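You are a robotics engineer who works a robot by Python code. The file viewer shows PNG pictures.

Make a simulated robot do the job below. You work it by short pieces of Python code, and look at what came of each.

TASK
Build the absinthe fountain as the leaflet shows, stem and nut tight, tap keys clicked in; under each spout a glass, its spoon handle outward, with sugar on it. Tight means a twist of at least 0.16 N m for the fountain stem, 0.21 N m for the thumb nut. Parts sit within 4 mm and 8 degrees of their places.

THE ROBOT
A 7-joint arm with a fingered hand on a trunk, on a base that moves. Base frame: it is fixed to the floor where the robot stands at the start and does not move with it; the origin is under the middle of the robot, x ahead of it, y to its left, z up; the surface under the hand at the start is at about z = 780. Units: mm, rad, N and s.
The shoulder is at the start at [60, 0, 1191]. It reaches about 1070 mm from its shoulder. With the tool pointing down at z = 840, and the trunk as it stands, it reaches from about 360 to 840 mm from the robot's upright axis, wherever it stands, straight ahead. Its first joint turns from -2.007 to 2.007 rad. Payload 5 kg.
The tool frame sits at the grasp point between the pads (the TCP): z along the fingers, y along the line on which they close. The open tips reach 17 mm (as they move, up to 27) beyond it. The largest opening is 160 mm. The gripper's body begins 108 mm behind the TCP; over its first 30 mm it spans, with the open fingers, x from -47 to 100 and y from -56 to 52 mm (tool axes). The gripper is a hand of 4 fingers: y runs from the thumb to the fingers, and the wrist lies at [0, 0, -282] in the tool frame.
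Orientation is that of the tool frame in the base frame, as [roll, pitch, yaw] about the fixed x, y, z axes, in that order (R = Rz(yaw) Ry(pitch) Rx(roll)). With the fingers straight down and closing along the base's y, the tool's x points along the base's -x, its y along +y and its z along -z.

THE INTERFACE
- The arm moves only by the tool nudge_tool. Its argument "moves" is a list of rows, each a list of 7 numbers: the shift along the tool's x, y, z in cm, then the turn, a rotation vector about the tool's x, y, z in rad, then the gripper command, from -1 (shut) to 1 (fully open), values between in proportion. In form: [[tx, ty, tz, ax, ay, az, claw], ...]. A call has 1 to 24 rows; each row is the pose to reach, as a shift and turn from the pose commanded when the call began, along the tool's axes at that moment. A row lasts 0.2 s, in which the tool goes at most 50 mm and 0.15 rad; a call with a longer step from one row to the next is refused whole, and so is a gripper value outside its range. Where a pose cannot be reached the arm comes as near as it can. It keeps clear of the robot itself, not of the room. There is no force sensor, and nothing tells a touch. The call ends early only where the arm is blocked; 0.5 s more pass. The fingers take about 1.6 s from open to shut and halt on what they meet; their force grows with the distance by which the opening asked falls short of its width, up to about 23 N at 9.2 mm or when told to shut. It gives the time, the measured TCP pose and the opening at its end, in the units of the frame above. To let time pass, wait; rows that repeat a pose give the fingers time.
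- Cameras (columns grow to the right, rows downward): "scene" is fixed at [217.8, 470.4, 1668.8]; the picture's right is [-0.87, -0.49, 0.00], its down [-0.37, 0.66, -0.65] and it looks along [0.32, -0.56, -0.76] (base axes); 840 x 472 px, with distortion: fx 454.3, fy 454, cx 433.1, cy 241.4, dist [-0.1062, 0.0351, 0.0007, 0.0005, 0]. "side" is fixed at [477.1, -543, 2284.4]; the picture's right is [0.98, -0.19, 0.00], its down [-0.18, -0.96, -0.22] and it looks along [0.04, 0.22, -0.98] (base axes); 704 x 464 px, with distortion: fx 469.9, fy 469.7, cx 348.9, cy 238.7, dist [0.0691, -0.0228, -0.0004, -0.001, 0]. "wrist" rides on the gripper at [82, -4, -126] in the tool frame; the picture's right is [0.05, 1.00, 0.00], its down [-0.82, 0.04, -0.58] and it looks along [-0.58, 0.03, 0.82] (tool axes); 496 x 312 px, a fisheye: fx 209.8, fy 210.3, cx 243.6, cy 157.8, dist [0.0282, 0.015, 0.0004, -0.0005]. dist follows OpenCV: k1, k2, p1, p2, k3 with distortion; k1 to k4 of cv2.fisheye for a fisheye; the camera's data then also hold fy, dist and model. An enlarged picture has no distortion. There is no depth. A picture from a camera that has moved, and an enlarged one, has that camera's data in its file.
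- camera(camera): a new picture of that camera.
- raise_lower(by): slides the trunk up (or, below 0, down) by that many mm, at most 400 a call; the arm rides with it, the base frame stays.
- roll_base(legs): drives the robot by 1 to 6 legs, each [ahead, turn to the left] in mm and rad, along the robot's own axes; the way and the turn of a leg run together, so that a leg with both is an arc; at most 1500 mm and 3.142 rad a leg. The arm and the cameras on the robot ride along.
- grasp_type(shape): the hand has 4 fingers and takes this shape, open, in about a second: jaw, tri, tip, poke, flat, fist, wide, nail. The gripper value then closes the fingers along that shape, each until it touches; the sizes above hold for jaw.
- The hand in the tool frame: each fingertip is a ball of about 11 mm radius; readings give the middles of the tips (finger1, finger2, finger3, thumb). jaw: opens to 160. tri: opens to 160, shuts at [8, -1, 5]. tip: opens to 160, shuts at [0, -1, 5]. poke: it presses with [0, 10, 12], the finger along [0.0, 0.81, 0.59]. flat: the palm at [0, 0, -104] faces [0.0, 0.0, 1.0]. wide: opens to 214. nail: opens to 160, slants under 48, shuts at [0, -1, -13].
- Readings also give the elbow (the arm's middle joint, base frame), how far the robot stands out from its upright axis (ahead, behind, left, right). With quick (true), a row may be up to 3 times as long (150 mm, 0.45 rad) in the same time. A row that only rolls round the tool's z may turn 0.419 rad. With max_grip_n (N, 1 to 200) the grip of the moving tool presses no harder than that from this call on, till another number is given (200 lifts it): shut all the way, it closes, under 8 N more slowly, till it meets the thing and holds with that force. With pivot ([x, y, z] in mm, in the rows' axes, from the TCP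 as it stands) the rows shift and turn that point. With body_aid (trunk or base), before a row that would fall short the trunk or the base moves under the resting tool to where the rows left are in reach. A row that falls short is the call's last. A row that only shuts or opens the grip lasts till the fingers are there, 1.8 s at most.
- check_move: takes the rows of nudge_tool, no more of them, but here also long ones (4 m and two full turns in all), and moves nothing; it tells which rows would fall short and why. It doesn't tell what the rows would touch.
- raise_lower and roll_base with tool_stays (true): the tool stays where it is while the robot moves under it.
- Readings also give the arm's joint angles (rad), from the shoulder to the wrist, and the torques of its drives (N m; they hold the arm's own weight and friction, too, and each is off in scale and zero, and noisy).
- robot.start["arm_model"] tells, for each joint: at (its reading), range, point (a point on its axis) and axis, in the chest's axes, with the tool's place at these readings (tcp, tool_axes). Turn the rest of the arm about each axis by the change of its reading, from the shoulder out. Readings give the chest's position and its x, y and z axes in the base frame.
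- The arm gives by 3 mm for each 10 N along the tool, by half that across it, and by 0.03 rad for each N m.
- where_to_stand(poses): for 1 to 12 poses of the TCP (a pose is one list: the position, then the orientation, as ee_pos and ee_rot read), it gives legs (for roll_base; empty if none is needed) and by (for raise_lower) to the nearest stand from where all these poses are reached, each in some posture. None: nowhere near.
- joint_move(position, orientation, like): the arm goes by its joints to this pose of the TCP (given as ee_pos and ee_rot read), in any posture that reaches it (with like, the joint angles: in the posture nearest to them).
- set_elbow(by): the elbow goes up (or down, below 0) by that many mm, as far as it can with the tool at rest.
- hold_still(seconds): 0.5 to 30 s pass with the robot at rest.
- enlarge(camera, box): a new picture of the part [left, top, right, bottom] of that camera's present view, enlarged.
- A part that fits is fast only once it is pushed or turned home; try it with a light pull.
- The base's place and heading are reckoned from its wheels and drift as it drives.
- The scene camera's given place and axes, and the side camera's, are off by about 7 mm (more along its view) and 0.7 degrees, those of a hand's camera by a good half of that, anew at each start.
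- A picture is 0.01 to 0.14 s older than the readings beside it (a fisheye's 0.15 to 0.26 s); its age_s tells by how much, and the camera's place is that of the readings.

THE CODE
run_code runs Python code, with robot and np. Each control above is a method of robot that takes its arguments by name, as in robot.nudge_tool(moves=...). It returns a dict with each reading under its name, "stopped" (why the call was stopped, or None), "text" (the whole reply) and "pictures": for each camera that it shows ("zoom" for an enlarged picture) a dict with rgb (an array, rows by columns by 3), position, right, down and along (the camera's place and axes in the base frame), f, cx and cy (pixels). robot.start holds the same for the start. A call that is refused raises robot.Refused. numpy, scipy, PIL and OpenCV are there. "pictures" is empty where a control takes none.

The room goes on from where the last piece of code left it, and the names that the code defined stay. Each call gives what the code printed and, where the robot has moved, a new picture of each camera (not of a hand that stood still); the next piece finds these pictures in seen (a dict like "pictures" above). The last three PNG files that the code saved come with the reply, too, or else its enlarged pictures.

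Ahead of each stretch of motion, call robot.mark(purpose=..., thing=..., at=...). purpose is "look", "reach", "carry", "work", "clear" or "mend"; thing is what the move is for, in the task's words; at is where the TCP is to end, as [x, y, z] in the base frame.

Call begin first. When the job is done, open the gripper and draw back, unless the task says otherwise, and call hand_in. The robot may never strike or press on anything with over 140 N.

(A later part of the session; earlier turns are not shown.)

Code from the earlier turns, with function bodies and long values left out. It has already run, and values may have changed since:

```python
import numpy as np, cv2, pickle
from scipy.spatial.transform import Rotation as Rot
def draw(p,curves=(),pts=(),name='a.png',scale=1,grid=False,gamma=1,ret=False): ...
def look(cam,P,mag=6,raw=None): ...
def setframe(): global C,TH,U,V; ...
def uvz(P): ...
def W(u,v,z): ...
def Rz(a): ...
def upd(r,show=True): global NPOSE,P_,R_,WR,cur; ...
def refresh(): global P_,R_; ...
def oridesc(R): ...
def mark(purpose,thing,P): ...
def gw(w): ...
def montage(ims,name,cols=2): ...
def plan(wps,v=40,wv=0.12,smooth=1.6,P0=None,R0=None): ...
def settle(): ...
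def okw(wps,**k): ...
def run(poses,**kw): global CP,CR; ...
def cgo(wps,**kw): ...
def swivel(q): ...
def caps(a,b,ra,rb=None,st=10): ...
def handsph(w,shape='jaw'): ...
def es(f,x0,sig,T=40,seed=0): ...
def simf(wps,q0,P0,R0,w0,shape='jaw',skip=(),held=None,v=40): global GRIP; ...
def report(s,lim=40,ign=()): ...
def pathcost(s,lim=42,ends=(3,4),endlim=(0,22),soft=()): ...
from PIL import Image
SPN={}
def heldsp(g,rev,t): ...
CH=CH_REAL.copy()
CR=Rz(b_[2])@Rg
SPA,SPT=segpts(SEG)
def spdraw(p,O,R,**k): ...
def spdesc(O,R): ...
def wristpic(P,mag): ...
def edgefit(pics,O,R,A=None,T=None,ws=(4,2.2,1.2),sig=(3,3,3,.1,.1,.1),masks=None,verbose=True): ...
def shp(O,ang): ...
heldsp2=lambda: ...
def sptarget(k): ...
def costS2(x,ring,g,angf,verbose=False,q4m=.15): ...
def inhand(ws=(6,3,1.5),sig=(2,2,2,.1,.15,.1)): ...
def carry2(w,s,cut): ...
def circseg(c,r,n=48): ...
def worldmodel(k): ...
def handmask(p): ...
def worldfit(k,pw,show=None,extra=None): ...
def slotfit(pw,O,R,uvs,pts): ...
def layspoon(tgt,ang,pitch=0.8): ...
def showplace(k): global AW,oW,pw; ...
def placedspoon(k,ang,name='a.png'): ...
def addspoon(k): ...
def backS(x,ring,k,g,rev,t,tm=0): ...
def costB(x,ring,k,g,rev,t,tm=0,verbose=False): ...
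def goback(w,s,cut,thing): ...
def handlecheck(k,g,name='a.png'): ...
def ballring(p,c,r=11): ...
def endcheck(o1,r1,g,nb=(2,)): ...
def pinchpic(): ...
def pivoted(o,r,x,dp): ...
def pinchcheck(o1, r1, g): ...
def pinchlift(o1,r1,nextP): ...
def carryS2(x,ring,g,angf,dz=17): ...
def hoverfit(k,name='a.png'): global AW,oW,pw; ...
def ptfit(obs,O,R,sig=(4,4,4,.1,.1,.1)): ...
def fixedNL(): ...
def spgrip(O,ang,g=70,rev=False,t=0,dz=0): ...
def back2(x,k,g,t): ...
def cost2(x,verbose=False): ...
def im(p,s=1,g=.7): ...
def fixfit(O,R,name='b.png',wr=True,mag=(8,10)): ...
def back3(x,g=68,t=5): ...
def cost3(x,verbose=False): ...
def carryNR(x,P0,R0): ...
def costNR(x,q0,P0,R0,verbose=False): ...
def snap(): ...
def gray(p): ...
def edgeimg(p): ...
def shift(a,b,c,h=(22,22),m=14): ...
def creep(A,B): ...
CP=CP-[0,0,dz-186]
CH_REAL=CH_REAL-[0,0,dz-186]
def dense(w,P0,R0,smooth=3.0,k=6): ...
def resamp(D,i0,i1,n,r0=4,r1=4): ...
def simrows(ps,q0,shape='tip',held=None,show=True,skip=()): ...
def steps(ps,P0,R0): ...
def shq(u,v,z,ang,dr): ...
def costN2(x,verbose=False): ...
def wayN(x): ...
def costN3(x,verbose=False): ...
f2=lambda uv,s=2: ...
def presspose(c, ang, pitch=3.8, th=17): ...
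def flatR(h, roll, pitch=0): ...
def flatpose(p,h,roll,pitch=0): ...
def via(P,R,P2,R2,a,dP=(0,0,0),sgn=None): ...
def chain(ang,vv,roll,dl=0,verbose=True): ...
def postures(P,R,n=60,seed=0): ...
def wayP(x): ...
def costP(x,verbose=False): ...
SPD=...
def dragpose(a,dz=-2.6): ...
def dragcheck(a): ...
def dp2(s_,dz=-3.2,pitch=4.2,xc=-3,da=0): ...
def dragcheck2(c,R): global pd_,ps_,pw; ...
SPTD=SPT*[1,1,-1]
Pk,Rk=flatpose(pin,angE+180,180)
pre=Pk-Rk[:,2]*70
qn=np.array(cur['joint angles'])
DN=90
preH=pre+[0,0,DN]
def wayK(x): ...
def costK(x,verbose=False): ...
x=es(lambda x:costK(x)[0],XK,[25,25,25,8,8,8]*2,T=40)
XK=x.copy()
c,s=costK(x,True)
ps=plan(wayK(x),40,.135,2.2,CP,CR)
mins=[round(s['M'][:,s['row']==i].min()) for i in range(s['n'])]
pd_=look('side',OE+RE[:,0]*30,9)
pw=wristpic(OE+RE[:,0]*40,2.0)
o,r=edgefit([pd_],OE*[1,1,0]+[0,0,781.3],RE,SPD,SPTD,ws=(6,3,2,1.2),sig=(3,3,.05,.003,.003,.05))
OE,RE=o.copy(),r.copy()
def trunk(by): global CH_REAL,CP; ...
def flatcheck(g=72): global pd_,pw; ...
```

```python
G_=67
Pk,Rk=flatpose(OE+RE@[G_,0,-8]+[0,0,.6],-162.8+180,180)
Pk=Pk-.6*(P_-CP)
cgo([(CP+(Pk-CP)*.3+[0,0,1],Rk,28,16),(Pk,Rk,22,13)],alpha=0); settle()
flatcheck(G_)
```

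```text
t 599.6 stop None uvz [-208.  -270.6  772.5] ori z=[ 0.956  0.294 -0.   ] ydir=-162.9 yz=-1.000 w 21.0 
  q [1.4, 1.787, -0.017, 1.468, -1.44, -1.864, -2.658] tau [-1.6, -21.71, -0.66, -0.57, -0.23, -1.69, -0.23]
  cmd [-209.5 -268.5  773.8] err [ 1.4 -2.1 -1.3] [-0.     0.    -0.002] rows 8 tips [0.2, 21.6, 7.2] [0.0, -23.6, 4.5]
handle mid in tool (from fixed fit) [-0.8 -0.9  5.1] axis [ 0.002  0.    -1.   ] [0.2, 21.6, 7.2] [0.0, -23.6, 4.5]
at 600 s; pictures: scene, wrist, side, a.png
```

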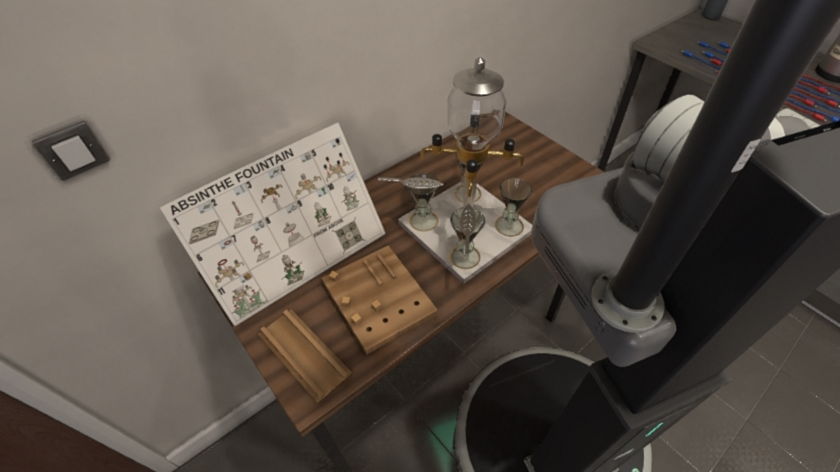

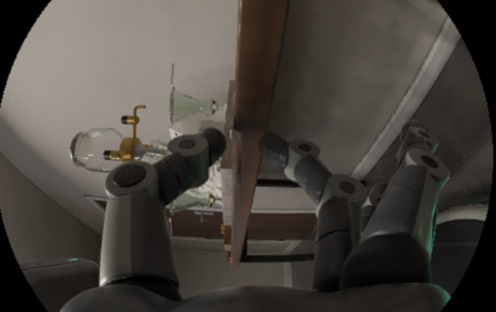

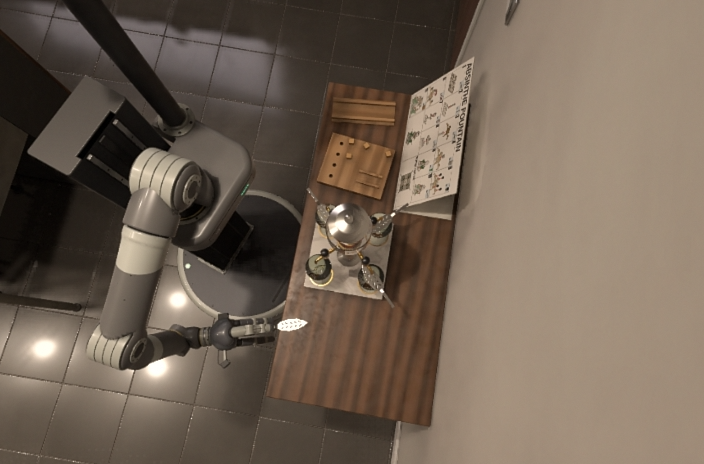

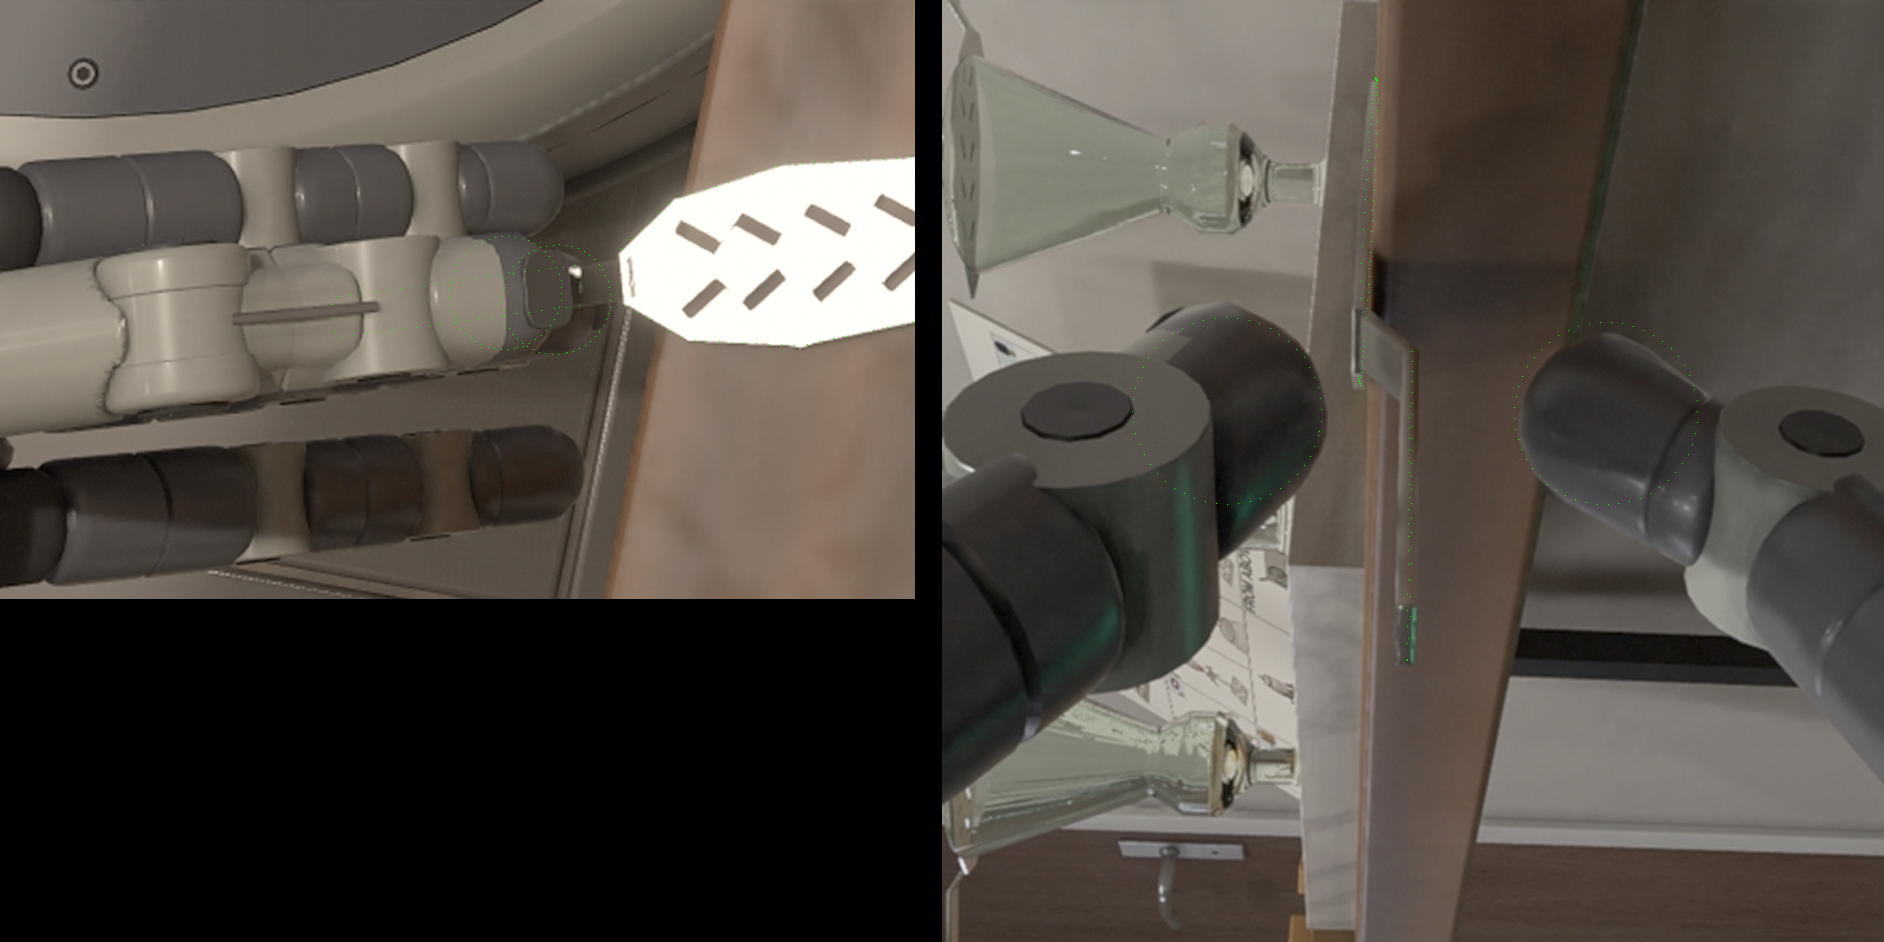

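```python
Pn=CP+[0,0,1.6]+R_[:,0]*-.5
run([(Pn,CR,gw(14))],alpha=0)
run([(CP,CR,gw(7)),(CP,CR,-1.)],alpha=0); settle(); print(cur['fingertips'],cur['width'])
flatcheck(G_)
```

```text
t 600.7 stop None uvz [-207.6 -268.2  772.9] ori z=[ 0.956  0.294 -0.   ] ydir=-162.9 yz=-1.000 w 14.1 
  q [1.4, 1.785, -0.019, 1.475, -1.44, -1.862, -2.663] tau [-2.33, -21.94, -0.66, -0.39, -0.48, -1.73, -0.05]
  cmd [-209.6 -268.   775.4] err [ 2.1 -0.2 -2.5] [-0.     0.    -0.002] rows 1 tips [-0.4, 15.6, 4.1] [0.3, -19.1, 3.0]
t 602.2 stop None uvz [-207.5 -268.1  772.9] ori z=[ 0.956  0.294 -0.   ] ydir=-162.9 yz=-1.000 w 4.2 
  q [1.4, 1.785, -0.019, 1.475, -1.44, -1.862, -2.663] tau [-1.51, -21.79, -0.41, 0.02, -0.54, -1.76, -0.04]
  cmd [-209.6 -268.   775.4] err [ 2.1 -0.1 -2.5] [-0.     0.    -0.002] rows 2 tips [0.1, 6.7, 3.6] [-0.7, -11.7, 3.2]
[[30.1, 96.9, 4.3], [0.1, 6.7, 3.6], [-30.5, 96.9, 2.8], [-0.7, -11.7, 3.2]] 4.2
handle mid in tool (from fixed fit) [ 1.5 -0.4  3.8] axis [ 0.002  0.    -1.   ] [0.1, 6.7, 3.6] [-0.7, -11.7, 3.2]
at 603 s; pictures: scene, wrist, side, a.png
```

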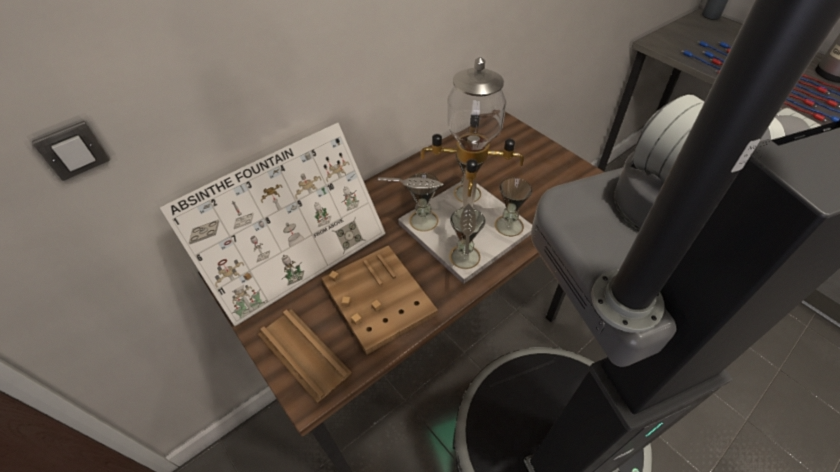

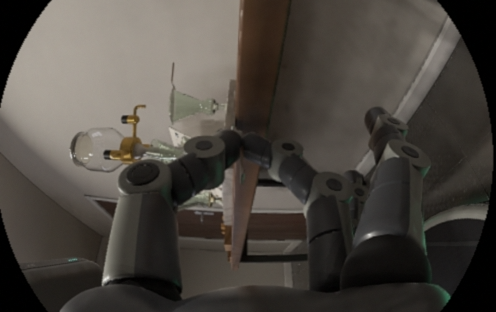

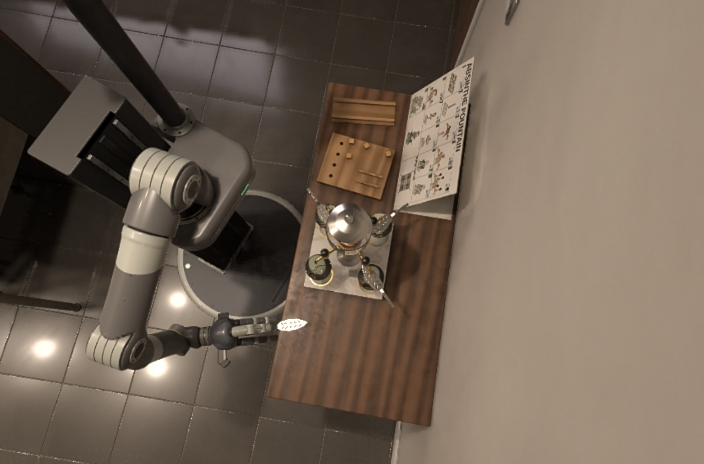

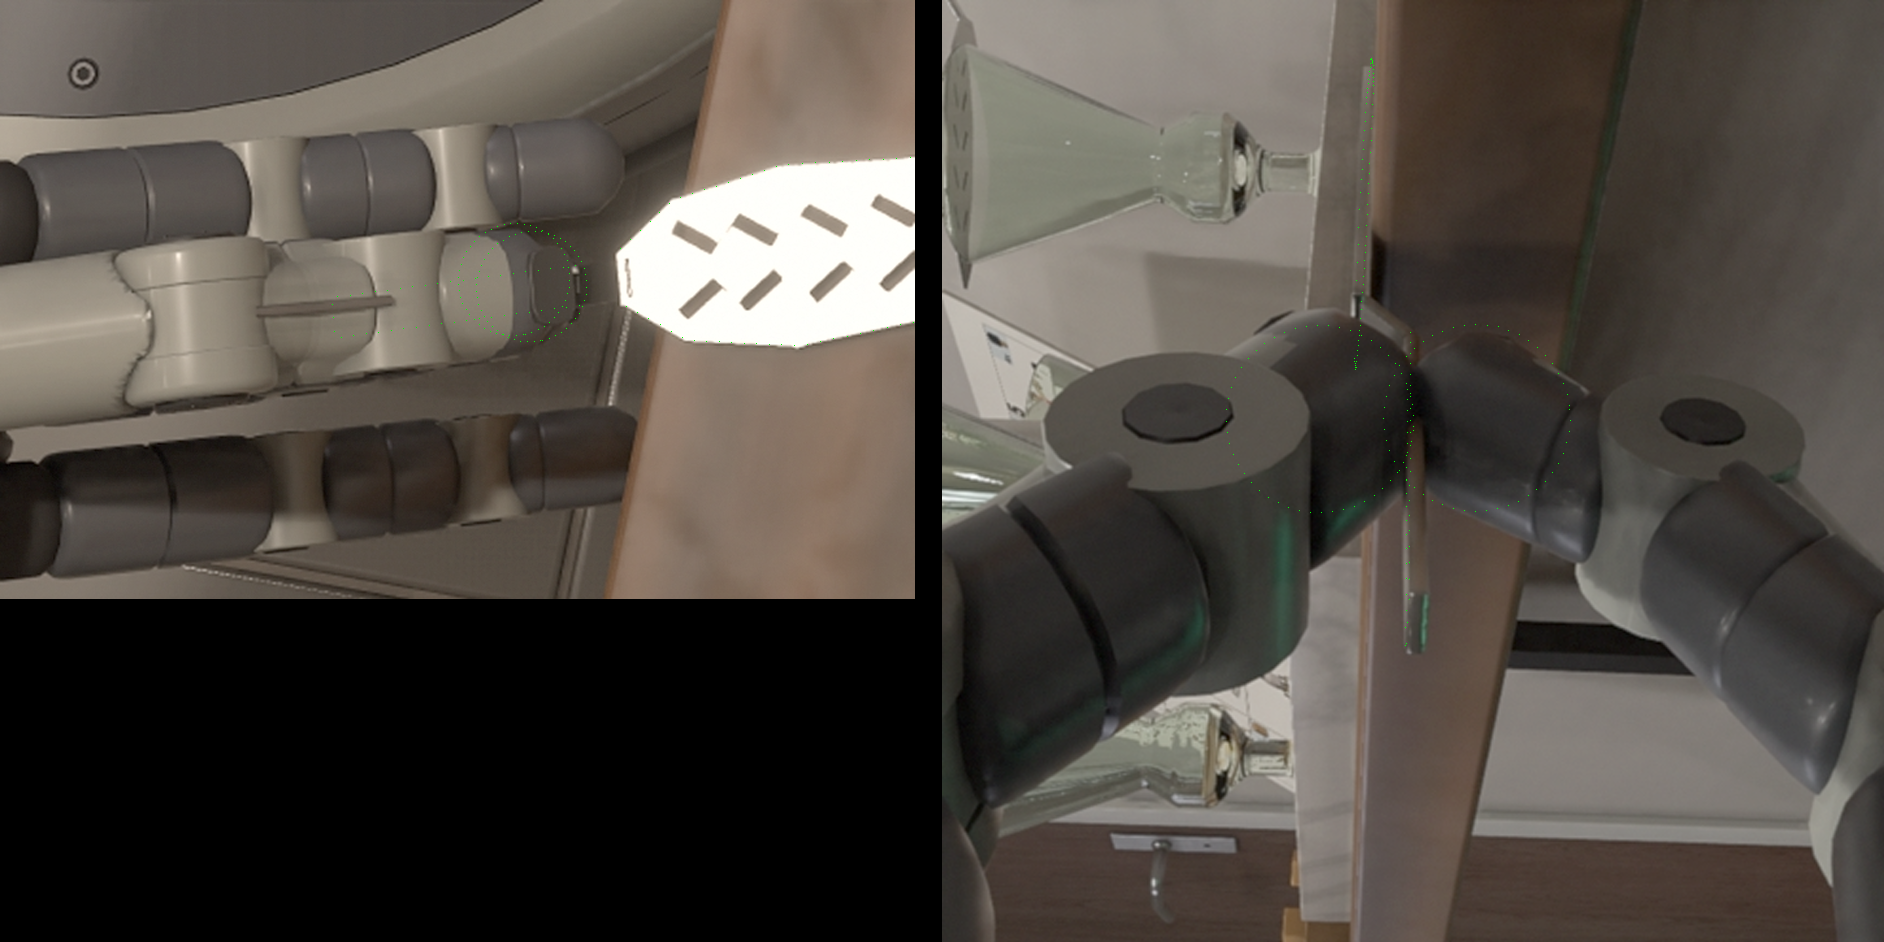

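```python
del SPN['T']
o,r=edgefit([pd_,pw],OE,RE,SPD,SPTD,ws=(4,2.5,1.5),sig=(2,2,1,.01,.02,.03),masks=[lambda A,uv:A[:,0]<48,lambda A,uv:A[:,0]>1e3]); print(spdesc(o,r))
Oup=o+r@[0,0,-1.7]; Rup=r@np.diag([1.,-1,-1]); sO=R_.T@(Oup-P_); sR=R_.T@Rup; print(sO.round(1),sR.round(3))
_handsph0=globals().get('_handsph0',handsph)
def handsph(w,shape='jaw'):
    if shape!='tipsq': return _handsph0(w,shape)
    o=_handsph0(w,'tip')
    for x in (30,-30):
        fi=[(x,40,-108),(x,76,-62),(x,92,-25),(x,97,4)]
        o['f%d'%x]=np.vstack([caps(fi[0],fi[1],16,15),caps(fi[1],fi[2],14,13),caps(fi[2],fi[3],12.5,12)])
    return o
Pl,Rl=shp(sptarget('NR')+[0,0,14],-135); print(uvz(Pl).round(1),oridesc(Rl))
def wayF(x):
    w=[(CP+[0,0,28],CR,None,12)]
    for i in range(len(x)//6):
        u,v,z,h,ro,pt=x[6*i:6*i+6]; w.append((*flatpose(W(u,v,z),h,ro,pt),None,32))
    return w+[(Pl,Rl,None,16)]
qn=np.array(cur['joint angles'])
def costF(x,verbose=False):
    s=simf(wayF(x),qn,CP,CR,2,shape='tipsq',held=heldsp2())
    if verbose: report(s,45)
    j=s['names'].index('NR'); m=(s['lab']=='held')&(s['row']<s['n']-3); ex=2*max(0,18-s['M'][j][m].min())
    ps=plan(wayF(x),40,.135,2.2,CP,CR); com=np.array([uvz(P+R@(sO+sR@[20,0,0])) for P,R,_ in ps]); ex+=1.0*max(0,-166-com[:,0].min())
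    tors=np.array([abs(R[2,0]) for P,R,_ in ps]); ex+=12*tors.max()
    jt=s['names'].index('table'); mt=s['M'][jt][(s['row']>1)&(s['lab']!='held')].min(); ex+=1.5*max(0,20-mt)
    return pathcost(s,lim=32,ends=(4,5),endlim=(-20,10),soft=[('held','NR'),('held','table'),('f30','table'),('f-30','table'),('f0','table'),('thumb','table')])+ex,s
x0=np.array([-208,-268,860,20,195,18, -190,-262,940,28,265,30, -165,-215,965,40,340,14, -140,-148,960,45,360,2.])
x=es(lambda x:costF(x)[0],x0,[10,14,14,5,10,6]*3+[6,6,3,3,3,3],T=55); XF=x.copy()
c,s=costF(x,True); ps=plan(wayF(x),40,.135,2.2,CP,CR)
for i,(P,R,g_) in enumerate(ps):
    m=(s['row']==i); M=s['M'][:,m]; j,k=np.unravel_index(M.argmin(),M.shape)
    print(i,uvz(P).round(0),'com',uvz(P+R@(sO+sR@[20,0,0])).round(0),'min %.0f'%M.min(),s['lab'][m][k],s['names'][j],s['qs'][i+1].round(2))
print(okw(wayF(x)))
```

```text
dx [0.39 0.06 0.05] drot [-0.   0.   0.1] n [48, 0] inl 1.0
O [-139.8 -248.8  781.4] head -162.7 pitch(handle up) -0.0 roll -0.0
[ 1.4 -6.8 70.4] [[ 0.003 -1.    -0.001]
 [ 0.    -0.001  1.   ]
 [-1.    -0.003  0.   ]]
[-126.6 -128.5  951.7] z=[0.705 0.709 0.   ] ydir=167.2 yz=1.000
evals 559 cost 52.1 [-209. -333.  855.   19.  192.   15. -194. -276.  902.   32.  277.   47. -161. -212.  977.   37.  334.    8. -127. -137.  963.   44.  358.    1.]
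rows 31 err 0.2 marg 0.31 q [ 1.02  1.32  0.03  2.03 -1.6  -1.72  0.37] sw 3 dqmax 0.18 [(1, 0, 'held/table'), (11, 30, 'thumb/NR'), (13, 30, 'held/NR'), (14, 0, 'f0/table'), (19, 0, 'thumb/table'), (27, 3, 'f30/table'), (31, 30, 'f0/NR'), (41, 3, 'f-30/table'), (42, 30, 'held/stem'), (44, 27, 'held/tapNR')]
0 [-210. -268.  777.] com [-161. -255.  784.] min 1 held table [ 1.4   1.77 -0.02  1.49 -1.44 -1.86 -2.67]
1 [-210. -268.  786.] com [-161. -255.  793.] min 10 held table [ 1.4   1.75 -0.02  1.53 -1.44 -1.86 -2.68]
2 [-210. -269.  798.] com [-161. -255.  805.] min 15 f0 table [ 1.39  1.71 -0.03  1.57 -1.44 -1.85 -2.69]
3 [-211. -283.  815.] com [-162. -269.  818.] min 23 f0 table [ 1.37  1.63 -0.04  1.63 -1.43 -1.82 -2.65]
4 [-212. -307.  834.] com [-163. -294.  833.] min 32 f30 table [ 1.33  1.51 -0.07  1.7  -1.43 -1.75 -2.57]
5 [-214. -328.  852.] com [-165. -314.  846.] min 44 f30 table [ 1.28  1.41 -0.1   1.75 -1.44 -1.69 -2.47]
6 [-213. -329.  860.] com [-164. -317.  850.] min 46 held table [ 1.25  1.34 -0.12  1.81 -1.43 -1.63 -2.4 ]
7 [-211. -324.  864.] com [-163. -313.  851.] min 44 held table [ 1.22  1.29 -0.14  1.89 -1.41 -1.57 -2.33]
8 [-210. -319.  869.] com [-162. -309.  853.] min 42 held table [ 1.19  1.24 -0.15  1.96 -1.4  -1.51 -2.25]
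9 [-208. -313.  874.] com [-162. -305.  854.] min 40 held table [ 1.15  1.19 -0.17  2.02 -1.39 -1.45 -2.17]
10 [-207. -308.  878.] com [-162. -300.  855.] min 38 held table [ 1.11  1.14 -0.18  2.07 -1.39 -1.39 -2.07]
11 [-205. -303.  883.] com [-162. -295.  857.] min 36 held table [ 1.07  1.1  -0.2   2.11 -1.39 -1.34 -1.95]
12 [-204. -297.  888.] com [-162. -290.  859.] min 35 held table [ 1.03  1.05 -0.21  2.15 -1.41 -1.28 -1.83]
13 [-202. -292.  892.] com [-163. -284.  860.] min 34 held table [ 0.98  1.01 -0.23  2.17 -1.43 -1.23 -1.68]
14 [-200. -287.  897.] com [-164. -278.  863.] min 34 held table [ 0.93  0.97 -0.24  2.19 -1.47 -1.19 -1.53]
15 [-199. -281.  902.] com [-165. -271.  865.] min 34 held table [ 0.89  0.94 -0.26  2.2  -1.52 -1.16 -1.36]
16 [-197. -276.  907.] com [-165. -263.  869.] min 37 held table [ 0.85  0.92 -0.27  2.2  -1.57 -1.15 -1.17]
17 [-194. -269.  915.] com [-162. -254.  878.] min 49 held table [ 0.86  0.93 -0.26  2.17 -1.62 -1.22 -0.99]
18 [-190. -262.  923.] com [-157. -243.  889.] min 64 held table [ 0.89  0.95 -0.24  2.13 -1.65 -1.3  -0.83]
19 [-186. -254.  932.] com [-153. -233.  900.] min 79 held table [ 0.92  0.98 -0.21  2.11 -1.66 -1.38 -0.67]
20 [-182. -247.  940.] com [-148. -224.  911.] min 81 held NR [ 0.95  1.   -0.19  2.08 -1.66 -1.46 -0.53]
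21 [-179. -240.  949.] com [-143. -215.  923.] min 64 held NR [ 0.99  1.03 -0.16  2.07 -1.66 -1.53 -0.4 ]
22 [-175. -233.  958.] com [-138. -206.  935.] min 49 held NR [ 1.03  1.06 -0.13  2.05 -1.64 -1.59 -0.27]
23 [-171. -226.  966.] com [-133. -198.  947.] min 37 held NR [ 1.06  1.09 -0.1   2.05 -1.63 -1.65 -0.16]
24 [-167. -218.  974.] com [-128. -190.  959.] min 33 held NR [ 1.1   1.12 -0.07  2.05 -1.61 -1.7  -0.05]
25 [-160. -203.  977.] com [-121. -174.  963.] min 27 held NR [ 1.11  1.15 -0.04  2.06 -1.6  -1.72  0.06]
26 [-150. -181.  973.] com [-112. -149.  961.] min 22 held NR [ 1.08  1.19 -0.02  2.06 -1.6  -1.72  0.16]
27 [-139. -158.  968.] com [-103. -124.  958.] min 22 held NR [ 1.06  1.23  0.    2.06 -1.6  -1.72  0.27]
28 [-131. -139.  961.] com [ -96. -103.  954.] min 20 held NR [ 1.03  1.28  0.02  2.05 -1.6  -1.72  0.34]
29 [-127. -130.  953.] com [-93. -93. 946.] min 13 thumb NR [ 1.02  1.32  0.03  2.03 -1.6  -1.72  0.36]
30 [-127. -129.  952.] com [-92. -92. 945.] min 11 thumb NR [ 1.02  1.32  0.03  2.03 -1.6  -1.72  0.37]
(True, 'every row is in reach')
at 603 s; pictures: scene, wrist, side
```

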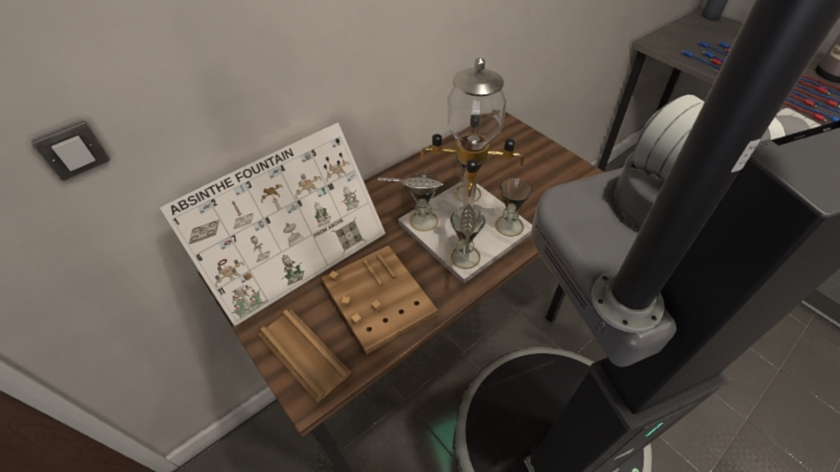

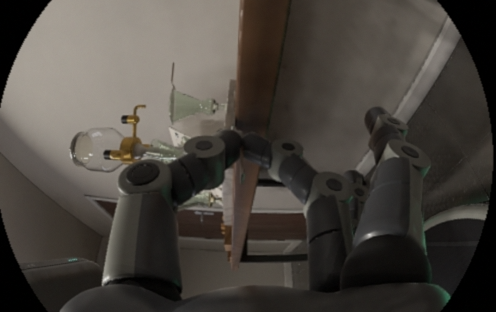

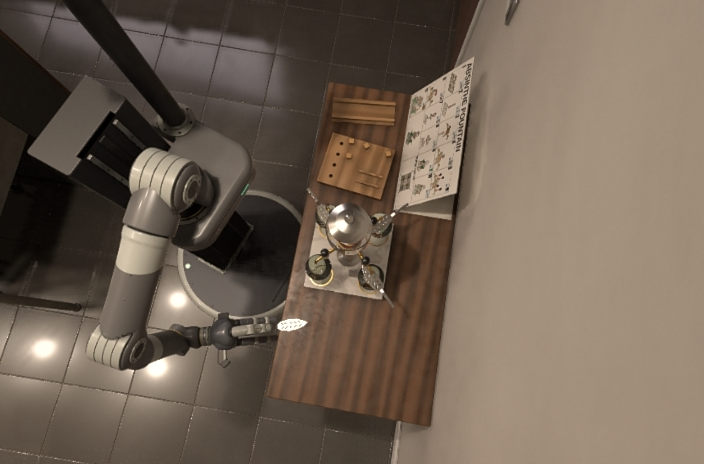

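```python
x=np.array([-212,-272,852,19,190,16, -194,-270,905,31,277,45, -163,-214,975,38,338,8, -128,-138,963,44,358,1.])
c,s=costF(x,True); ps=plan(wayF(x),40,.135,2.2,CP,CR); XF=x.copy()
print([round(s['M'][:,s['row']==i].min()) for i in range(s['n'])]); print(okw(wayF(x)))
assert s['M'][:,(s['row']>3)&(s['row']<23)].min()>20
mark('mend','spoon',shp(sptarget('NR'),-135)[0])
run(ps[:4],alpha=0); print(cur['fingertips'])
pw=wristpic(P_+R_@[0,0,40],3); imA=draw(pw,[P_+R_@sO+SPA@(R_@sR).T],ret=True,gamma=.7,scale=1.8)
Image.fromarray(imA).save('a.png')
```

```text
rows 31 err 0.2 marg 0.30 q [ 1.03  1.32  0.04  2.03 -1.61 -1.72  0.37] sw 3 dqmax 0.19 [(1, 0, 'held/table'), (11, 30, 'thumb/NR'), (13, 30, 'held/NR'), (14, 0, 'f0/table'), (19, 0, 'thumb/table'), (28, 3, 'f30/table'), (31, 30, 'f0/NR'), (42, 3, 'f-30/table'), (42, 30, 'held/stem'), (43, 27, 'held/tapNR')]
[1, 10, 15, 23, 35, 41, 42, 41, 39, 38, 37, 37, 36, 36, 37, 38, 42, 52, 65, 79, 81, 66, 51, 39, 33, 28, 21, 22, 20, 13, 11]
(True, 'every row is in reach')
t 604.0 stop None uvz [-210.4 -273.3  813.7] ori z=[ 0.951  0.301 -0.064] ydir=168.9 yz=-0.997 w 4.1 
  q [1.358, 1.63, -0.052, 1.653, -1.429, -1.805, -2.691] tau [-1.61, -21.0, -1.38, -0.03, -0.54, -1.9, -0.02]
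  cmd [-211.3 -269.2  814.2] err [ 0.9 -4.1 -0.5] [-0.003 -0.001  0.004] rows 4 tips [0.1, 6.7, 3.6] [-0.7, -11.7, 3.2]
[[29.9, 94.8, 5.5], [0.1, 6.7, 3.6], [-30.0, 96.1, 3.7], [-0.7, -11.7, 3.2]]
at 604 s; pictures: scene, wrist, side, a.png
```

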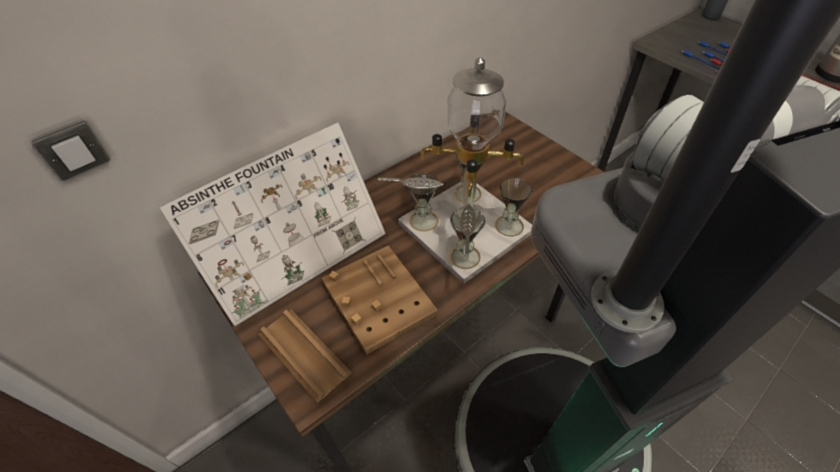

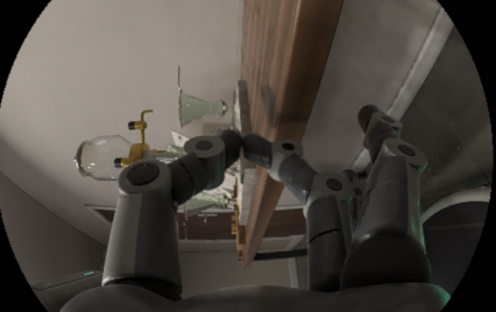

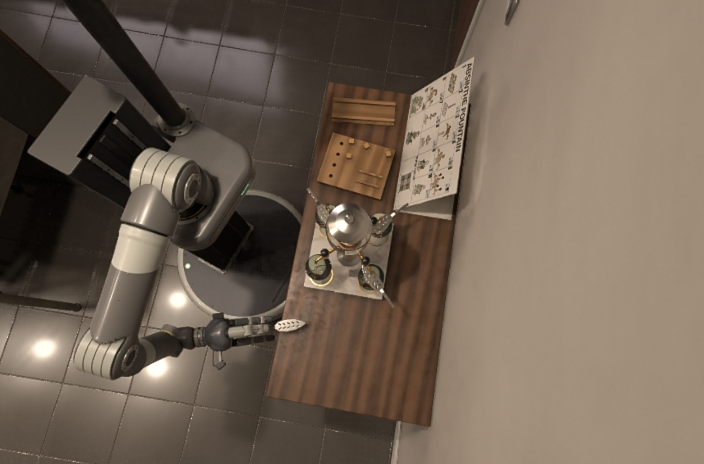

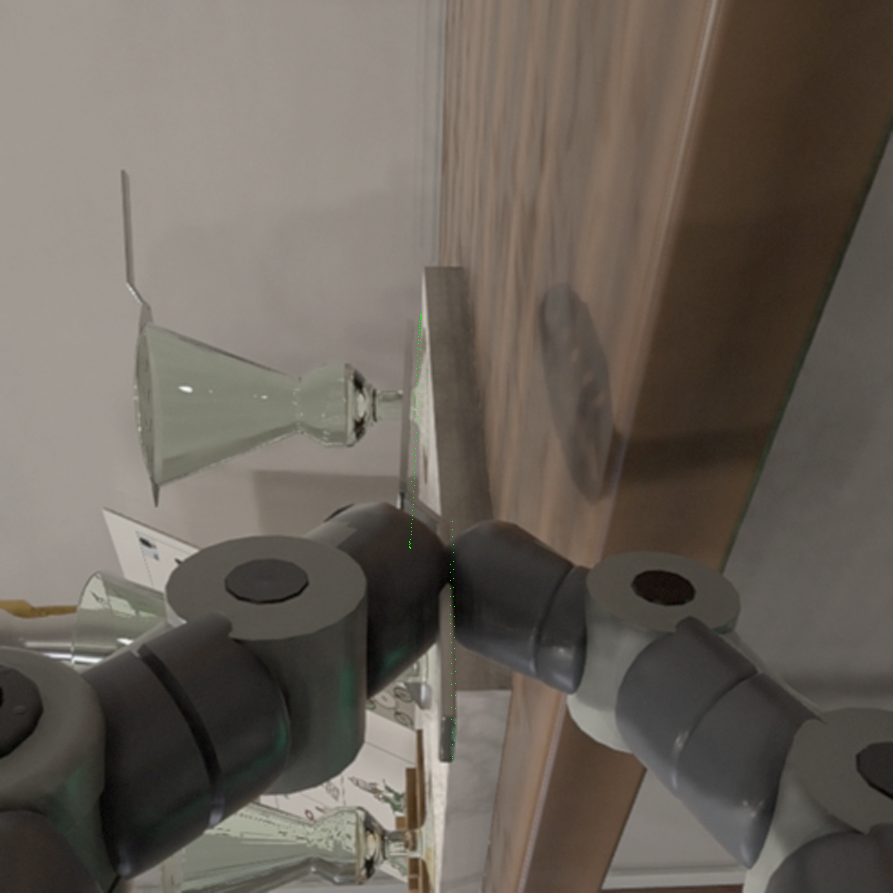

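```python
cut=24; run(ps[4:cut],alpha=0); settle(); print('pred',s['qs'][cut].round(2),cur['fingertips'])
O,R=P_+R_@sO,R_@sR; print('model',spdesc(O,R))
pd_=look('side',O+R[:,0]*25,8); ps_=look('scene',O+R[:,0]*25,7); pw=wristpic(P_+R_@[0,0,40],3)
montage([spdraw(pd_,O,R,scale=1.3),spdraw(ps_,O,R,scale=1.1),spdraw(pw,O,R,scale=1.8)],'a.png',2)
```

```text
t 608.5 stop None uvz [-173.4 -230.8  961.6] ori z=[ 0.731  0.624 -0.277] ydir=107.7 yz=0.802 w 4.1 
  q [1.056, 1.098, -0.103, 2.021, -1.642, -1.653, -0.113] tau [-0.82, -22.88, -2.13, -2.39, -0.18, -1.8, -0.06]
  cmd [-173.6 -228.   962.5] err [ 0.2 -2.8 -0.9] [0.    0.001 0.005] rows 20 tips [0.1, 6.7, 3.6] [0.2, -11.9, 2.4]
pred [ 1.06  1.09 -0.1   2.04 -1.65 -1.64 -0.13] [[29.9, 94.8, 5.5], [0.1, 6.7, 3.6], [-30.0, 96.1, 3.7], [0.2, -11.9, 2.4]]
model O [-121.9 -190.3  935.9] head -139.7 pitch(handle up) 16.0 roll 32.0
at 609 s; pictures: scene, wrist, side, a.png
```

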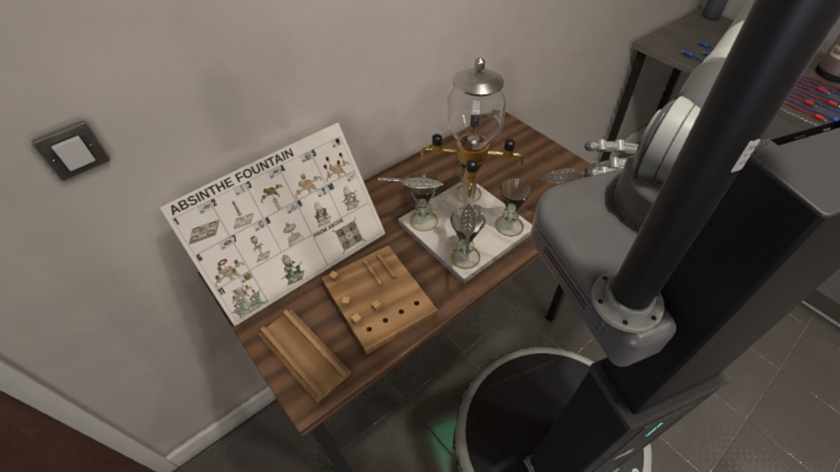

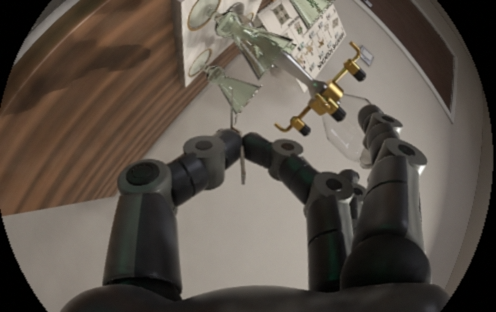

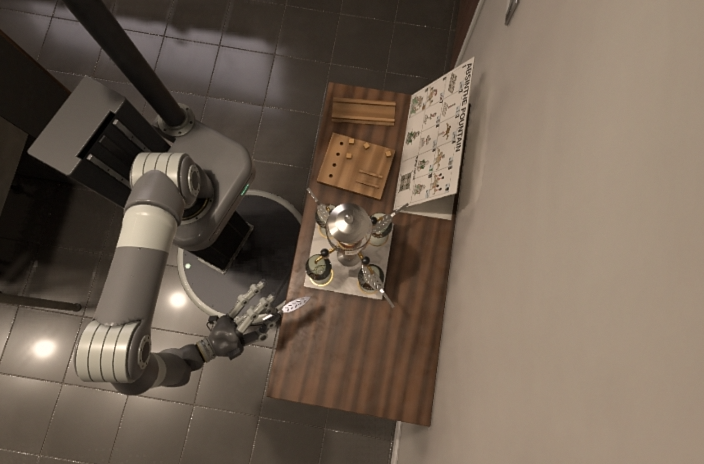

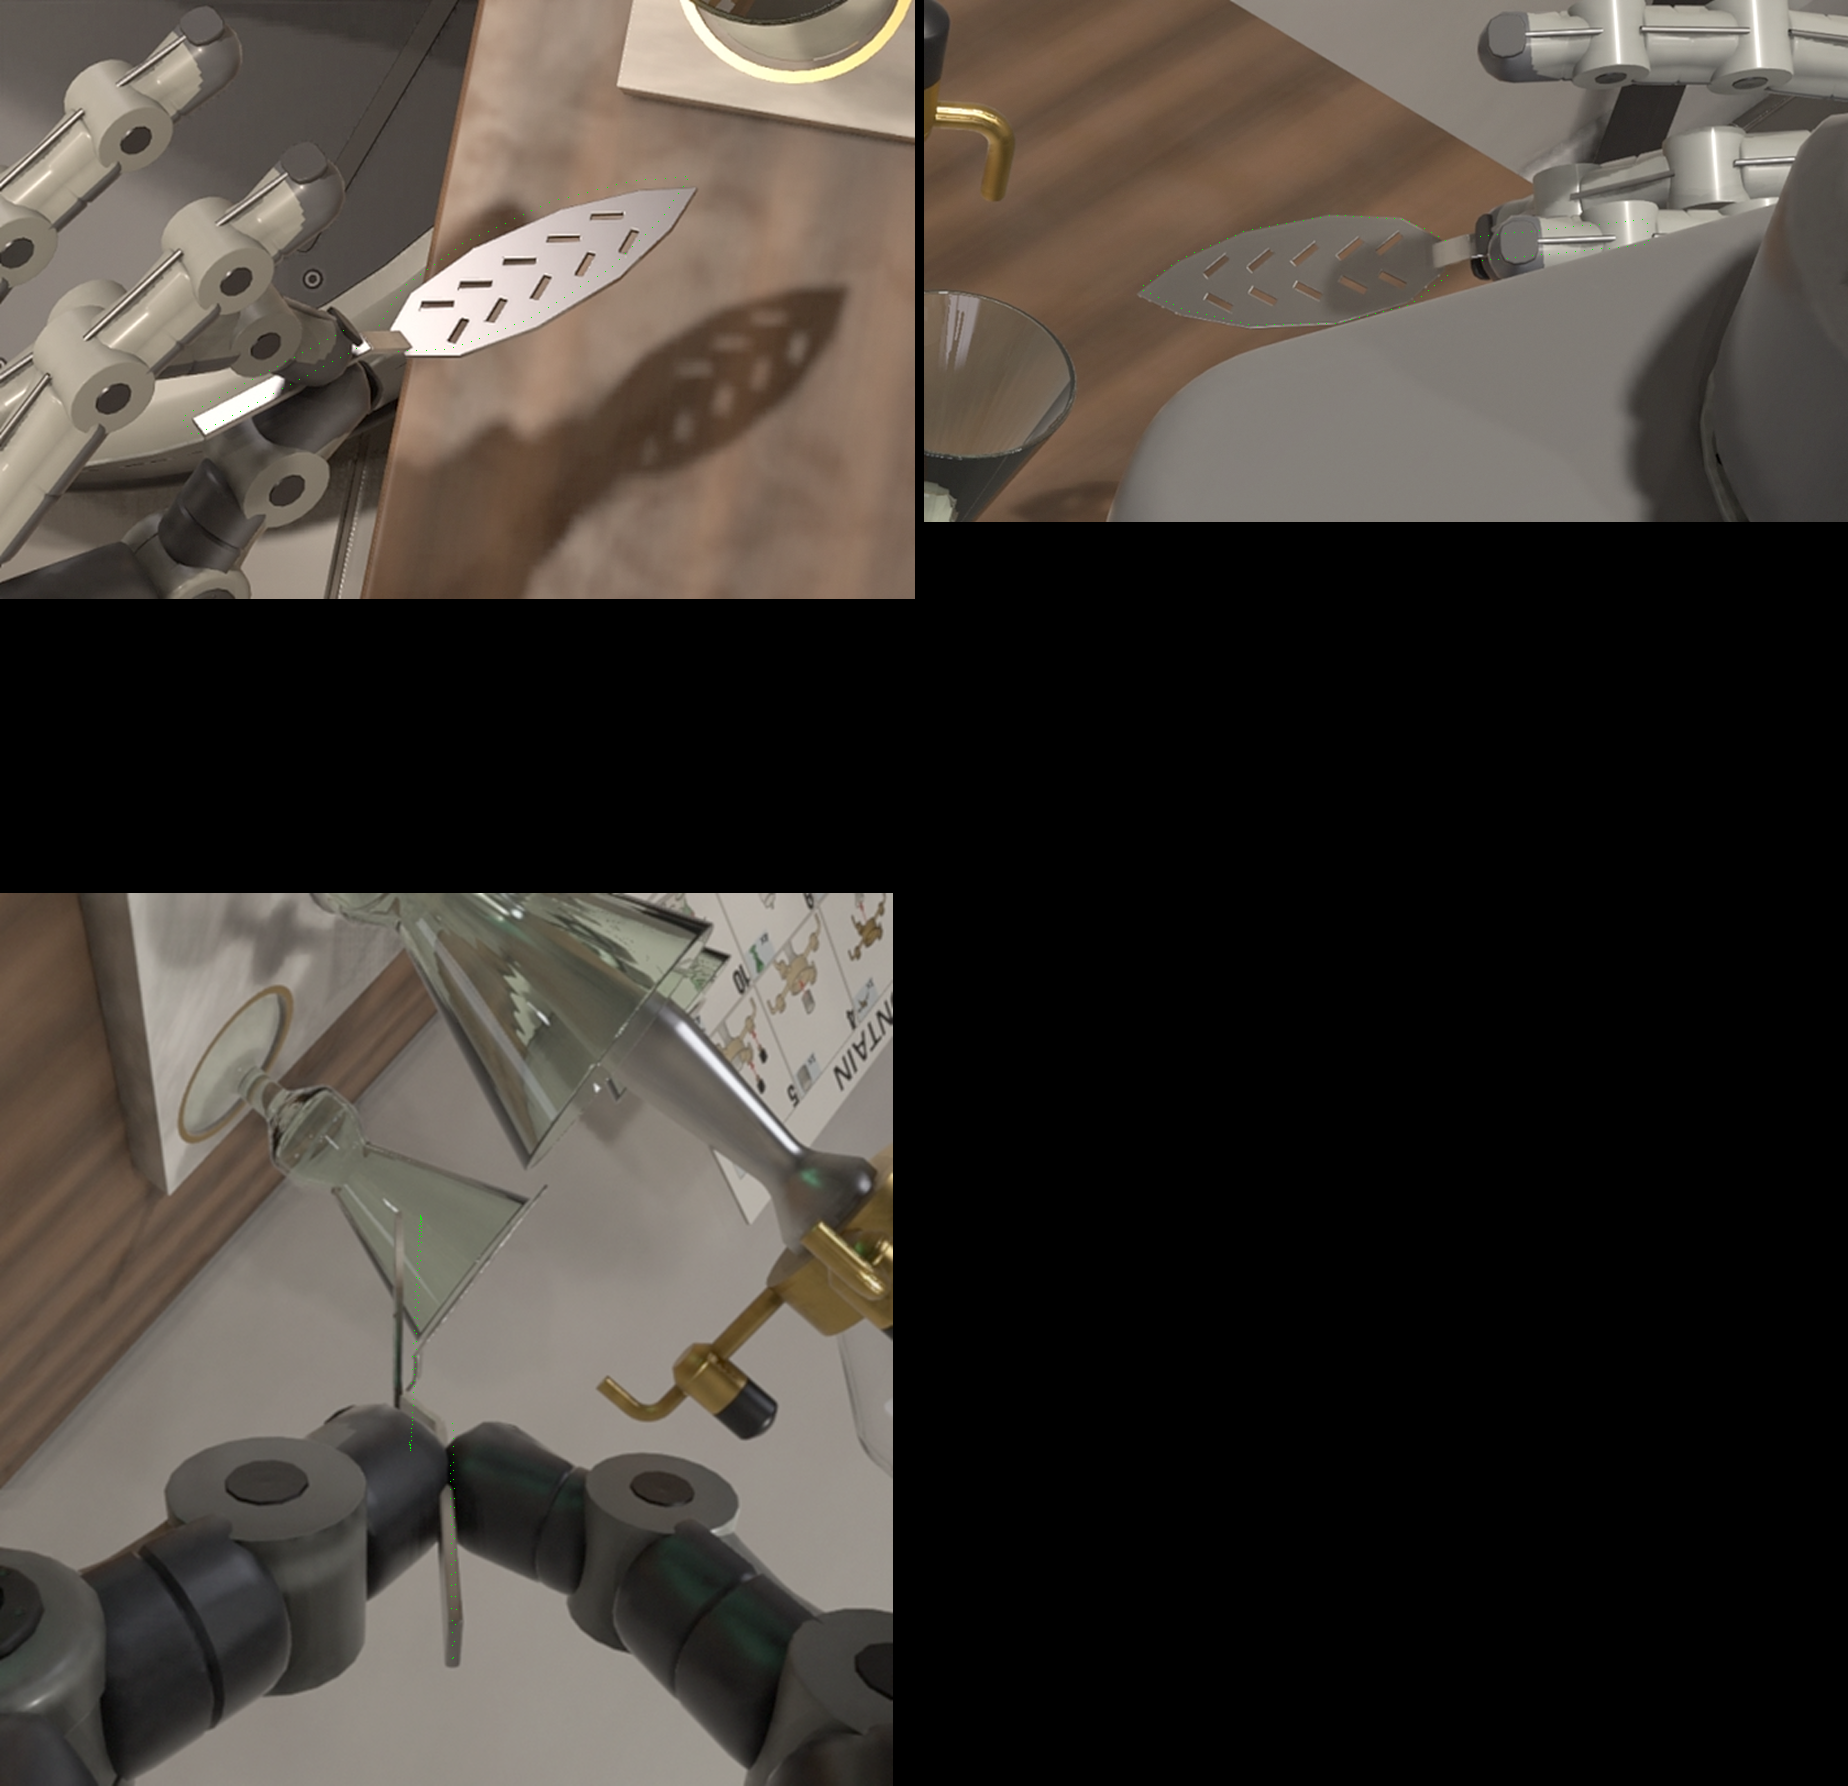

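```python
o,r=edgefit([pd_,ps_],O,R,ws=(9,5,2.5,1.2),sig=(3,3,3,.05,.05,.05),masks=[lambda A,uv:A[:,0]<48]*2); print(spdesc(o,r))
sO=R_.T@(o-P_); sR=R_.T@r; print(sO.round(1),sR.round(3))
Pl,Rl=shp(sptarget('NR')+[0,0,14],-135)
Pa,Ra=via(CP,CR,Pl,Rl,.35); Ra=via(CP,CR,Pl,Rl,.65)[1]
w=[(Pa*[1,1,0]+[0,0,979],Ra,None,25),(*shp(sptarget('NR')+Rz(TH)@[-3,-12,24],-135),None,25),(Pl,Rl,None,12)]
s=simf(w,cur['joint angles'],CP,CR,2,shape='tipsq',held=heldsp2()); report(s,40); mins=[round(s['M'][:,s['row']==i].min()) for i in range(s['n'])]; print(mins)
assert min(mins[:-3])>15
cgo(w,alpha=0); settle()
O,R=P_+R_@sO,R_@sR; print('model',spdesc(O,R))
def fixfit2(O,R,name='a.png'):
    global pd_,ps_
    pd_=look('side',O+R[:,0]*20,9); ps_=look('scene',O+R[:,0]*20,8); pw=wristpic(O+R[:,0]*20,3)
    o,r=edgefit([pd_,ps_],O,R,ws=(6,3,2,1.2),sig=(3,3,3,.05,.05,.05)); print('fixed',spdesc(o,r),'target',uvz(sptarget('NR')).round(1))
    montage([spdraw(pd_,o,r,scale=1.3),spdraw(ps_,o,r,scale=1.1),spdraw(pw,o,r,scale=1.8)],name,2); return o,r
o,r=fixfit2(O,R)
```

```text
dx [-1.84  0.64 -3.84] drot [ 0.4 -2.5  1.2] n [78, 76] inl 0.88
O [-119.5 -191.7  932.7] head -140.1 pitch(handle up) 18.7 roll 31.9
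[  0.8 -10.6  72.3] [[-0.018 -1.     0.006]
 [ 0.044  0.006  0.999]
 [-0.999  0.018  0.044]]
rows 10 err 0.3 marg 0.53 q [ 1.05  1.36  0.04  2.01 -1.59 -1.76  0.38] sw 3 dqmax 0.13 [(13, 9, 'held/NR'), (13, 9, 'thumb/NR'), (34, 9, 'f0/NR')]
[40, 28, 16, 17, 24, 24, 23, 18, 13, 13]
t 611.4 stop None uvz [-127.7 -131.2  951. ] ori z=[0.717 0.695 0.044] ydir=-128.1 yz=0.999 w 4.1 
  q [1.045, 1.365, 0.04, 1.997, -1.593, -1.761, 0.386] tau [-2.05, -22.35, 0.23, 1.44, -0.51, -1.8, -0.06]
  cmd [-129.6 -128.6  952.4] err [ 1.9 -2.6 -1.4] [-0.    -0.001  0.003] rows 10 tips [0.1, 6.7, 3.6] [0.2, -11.9, 2.4]
model O [-76.2 -80.  943.6] head -134.8 pitch(handle up) -0.0 roll 0.0
dx [-0.7  -0.38 -1.49] drot [ 1.6 -0.5 -1. ] n [112, 113] inl 0.72
fixed O [-76.  -79.2 942.1] head -135.8 pitch(handle up) 0.5 roll 1.6 target [-77.9 -77.5 931. ]
at 612 s; pictures: scene, wrist, side, a.png
```

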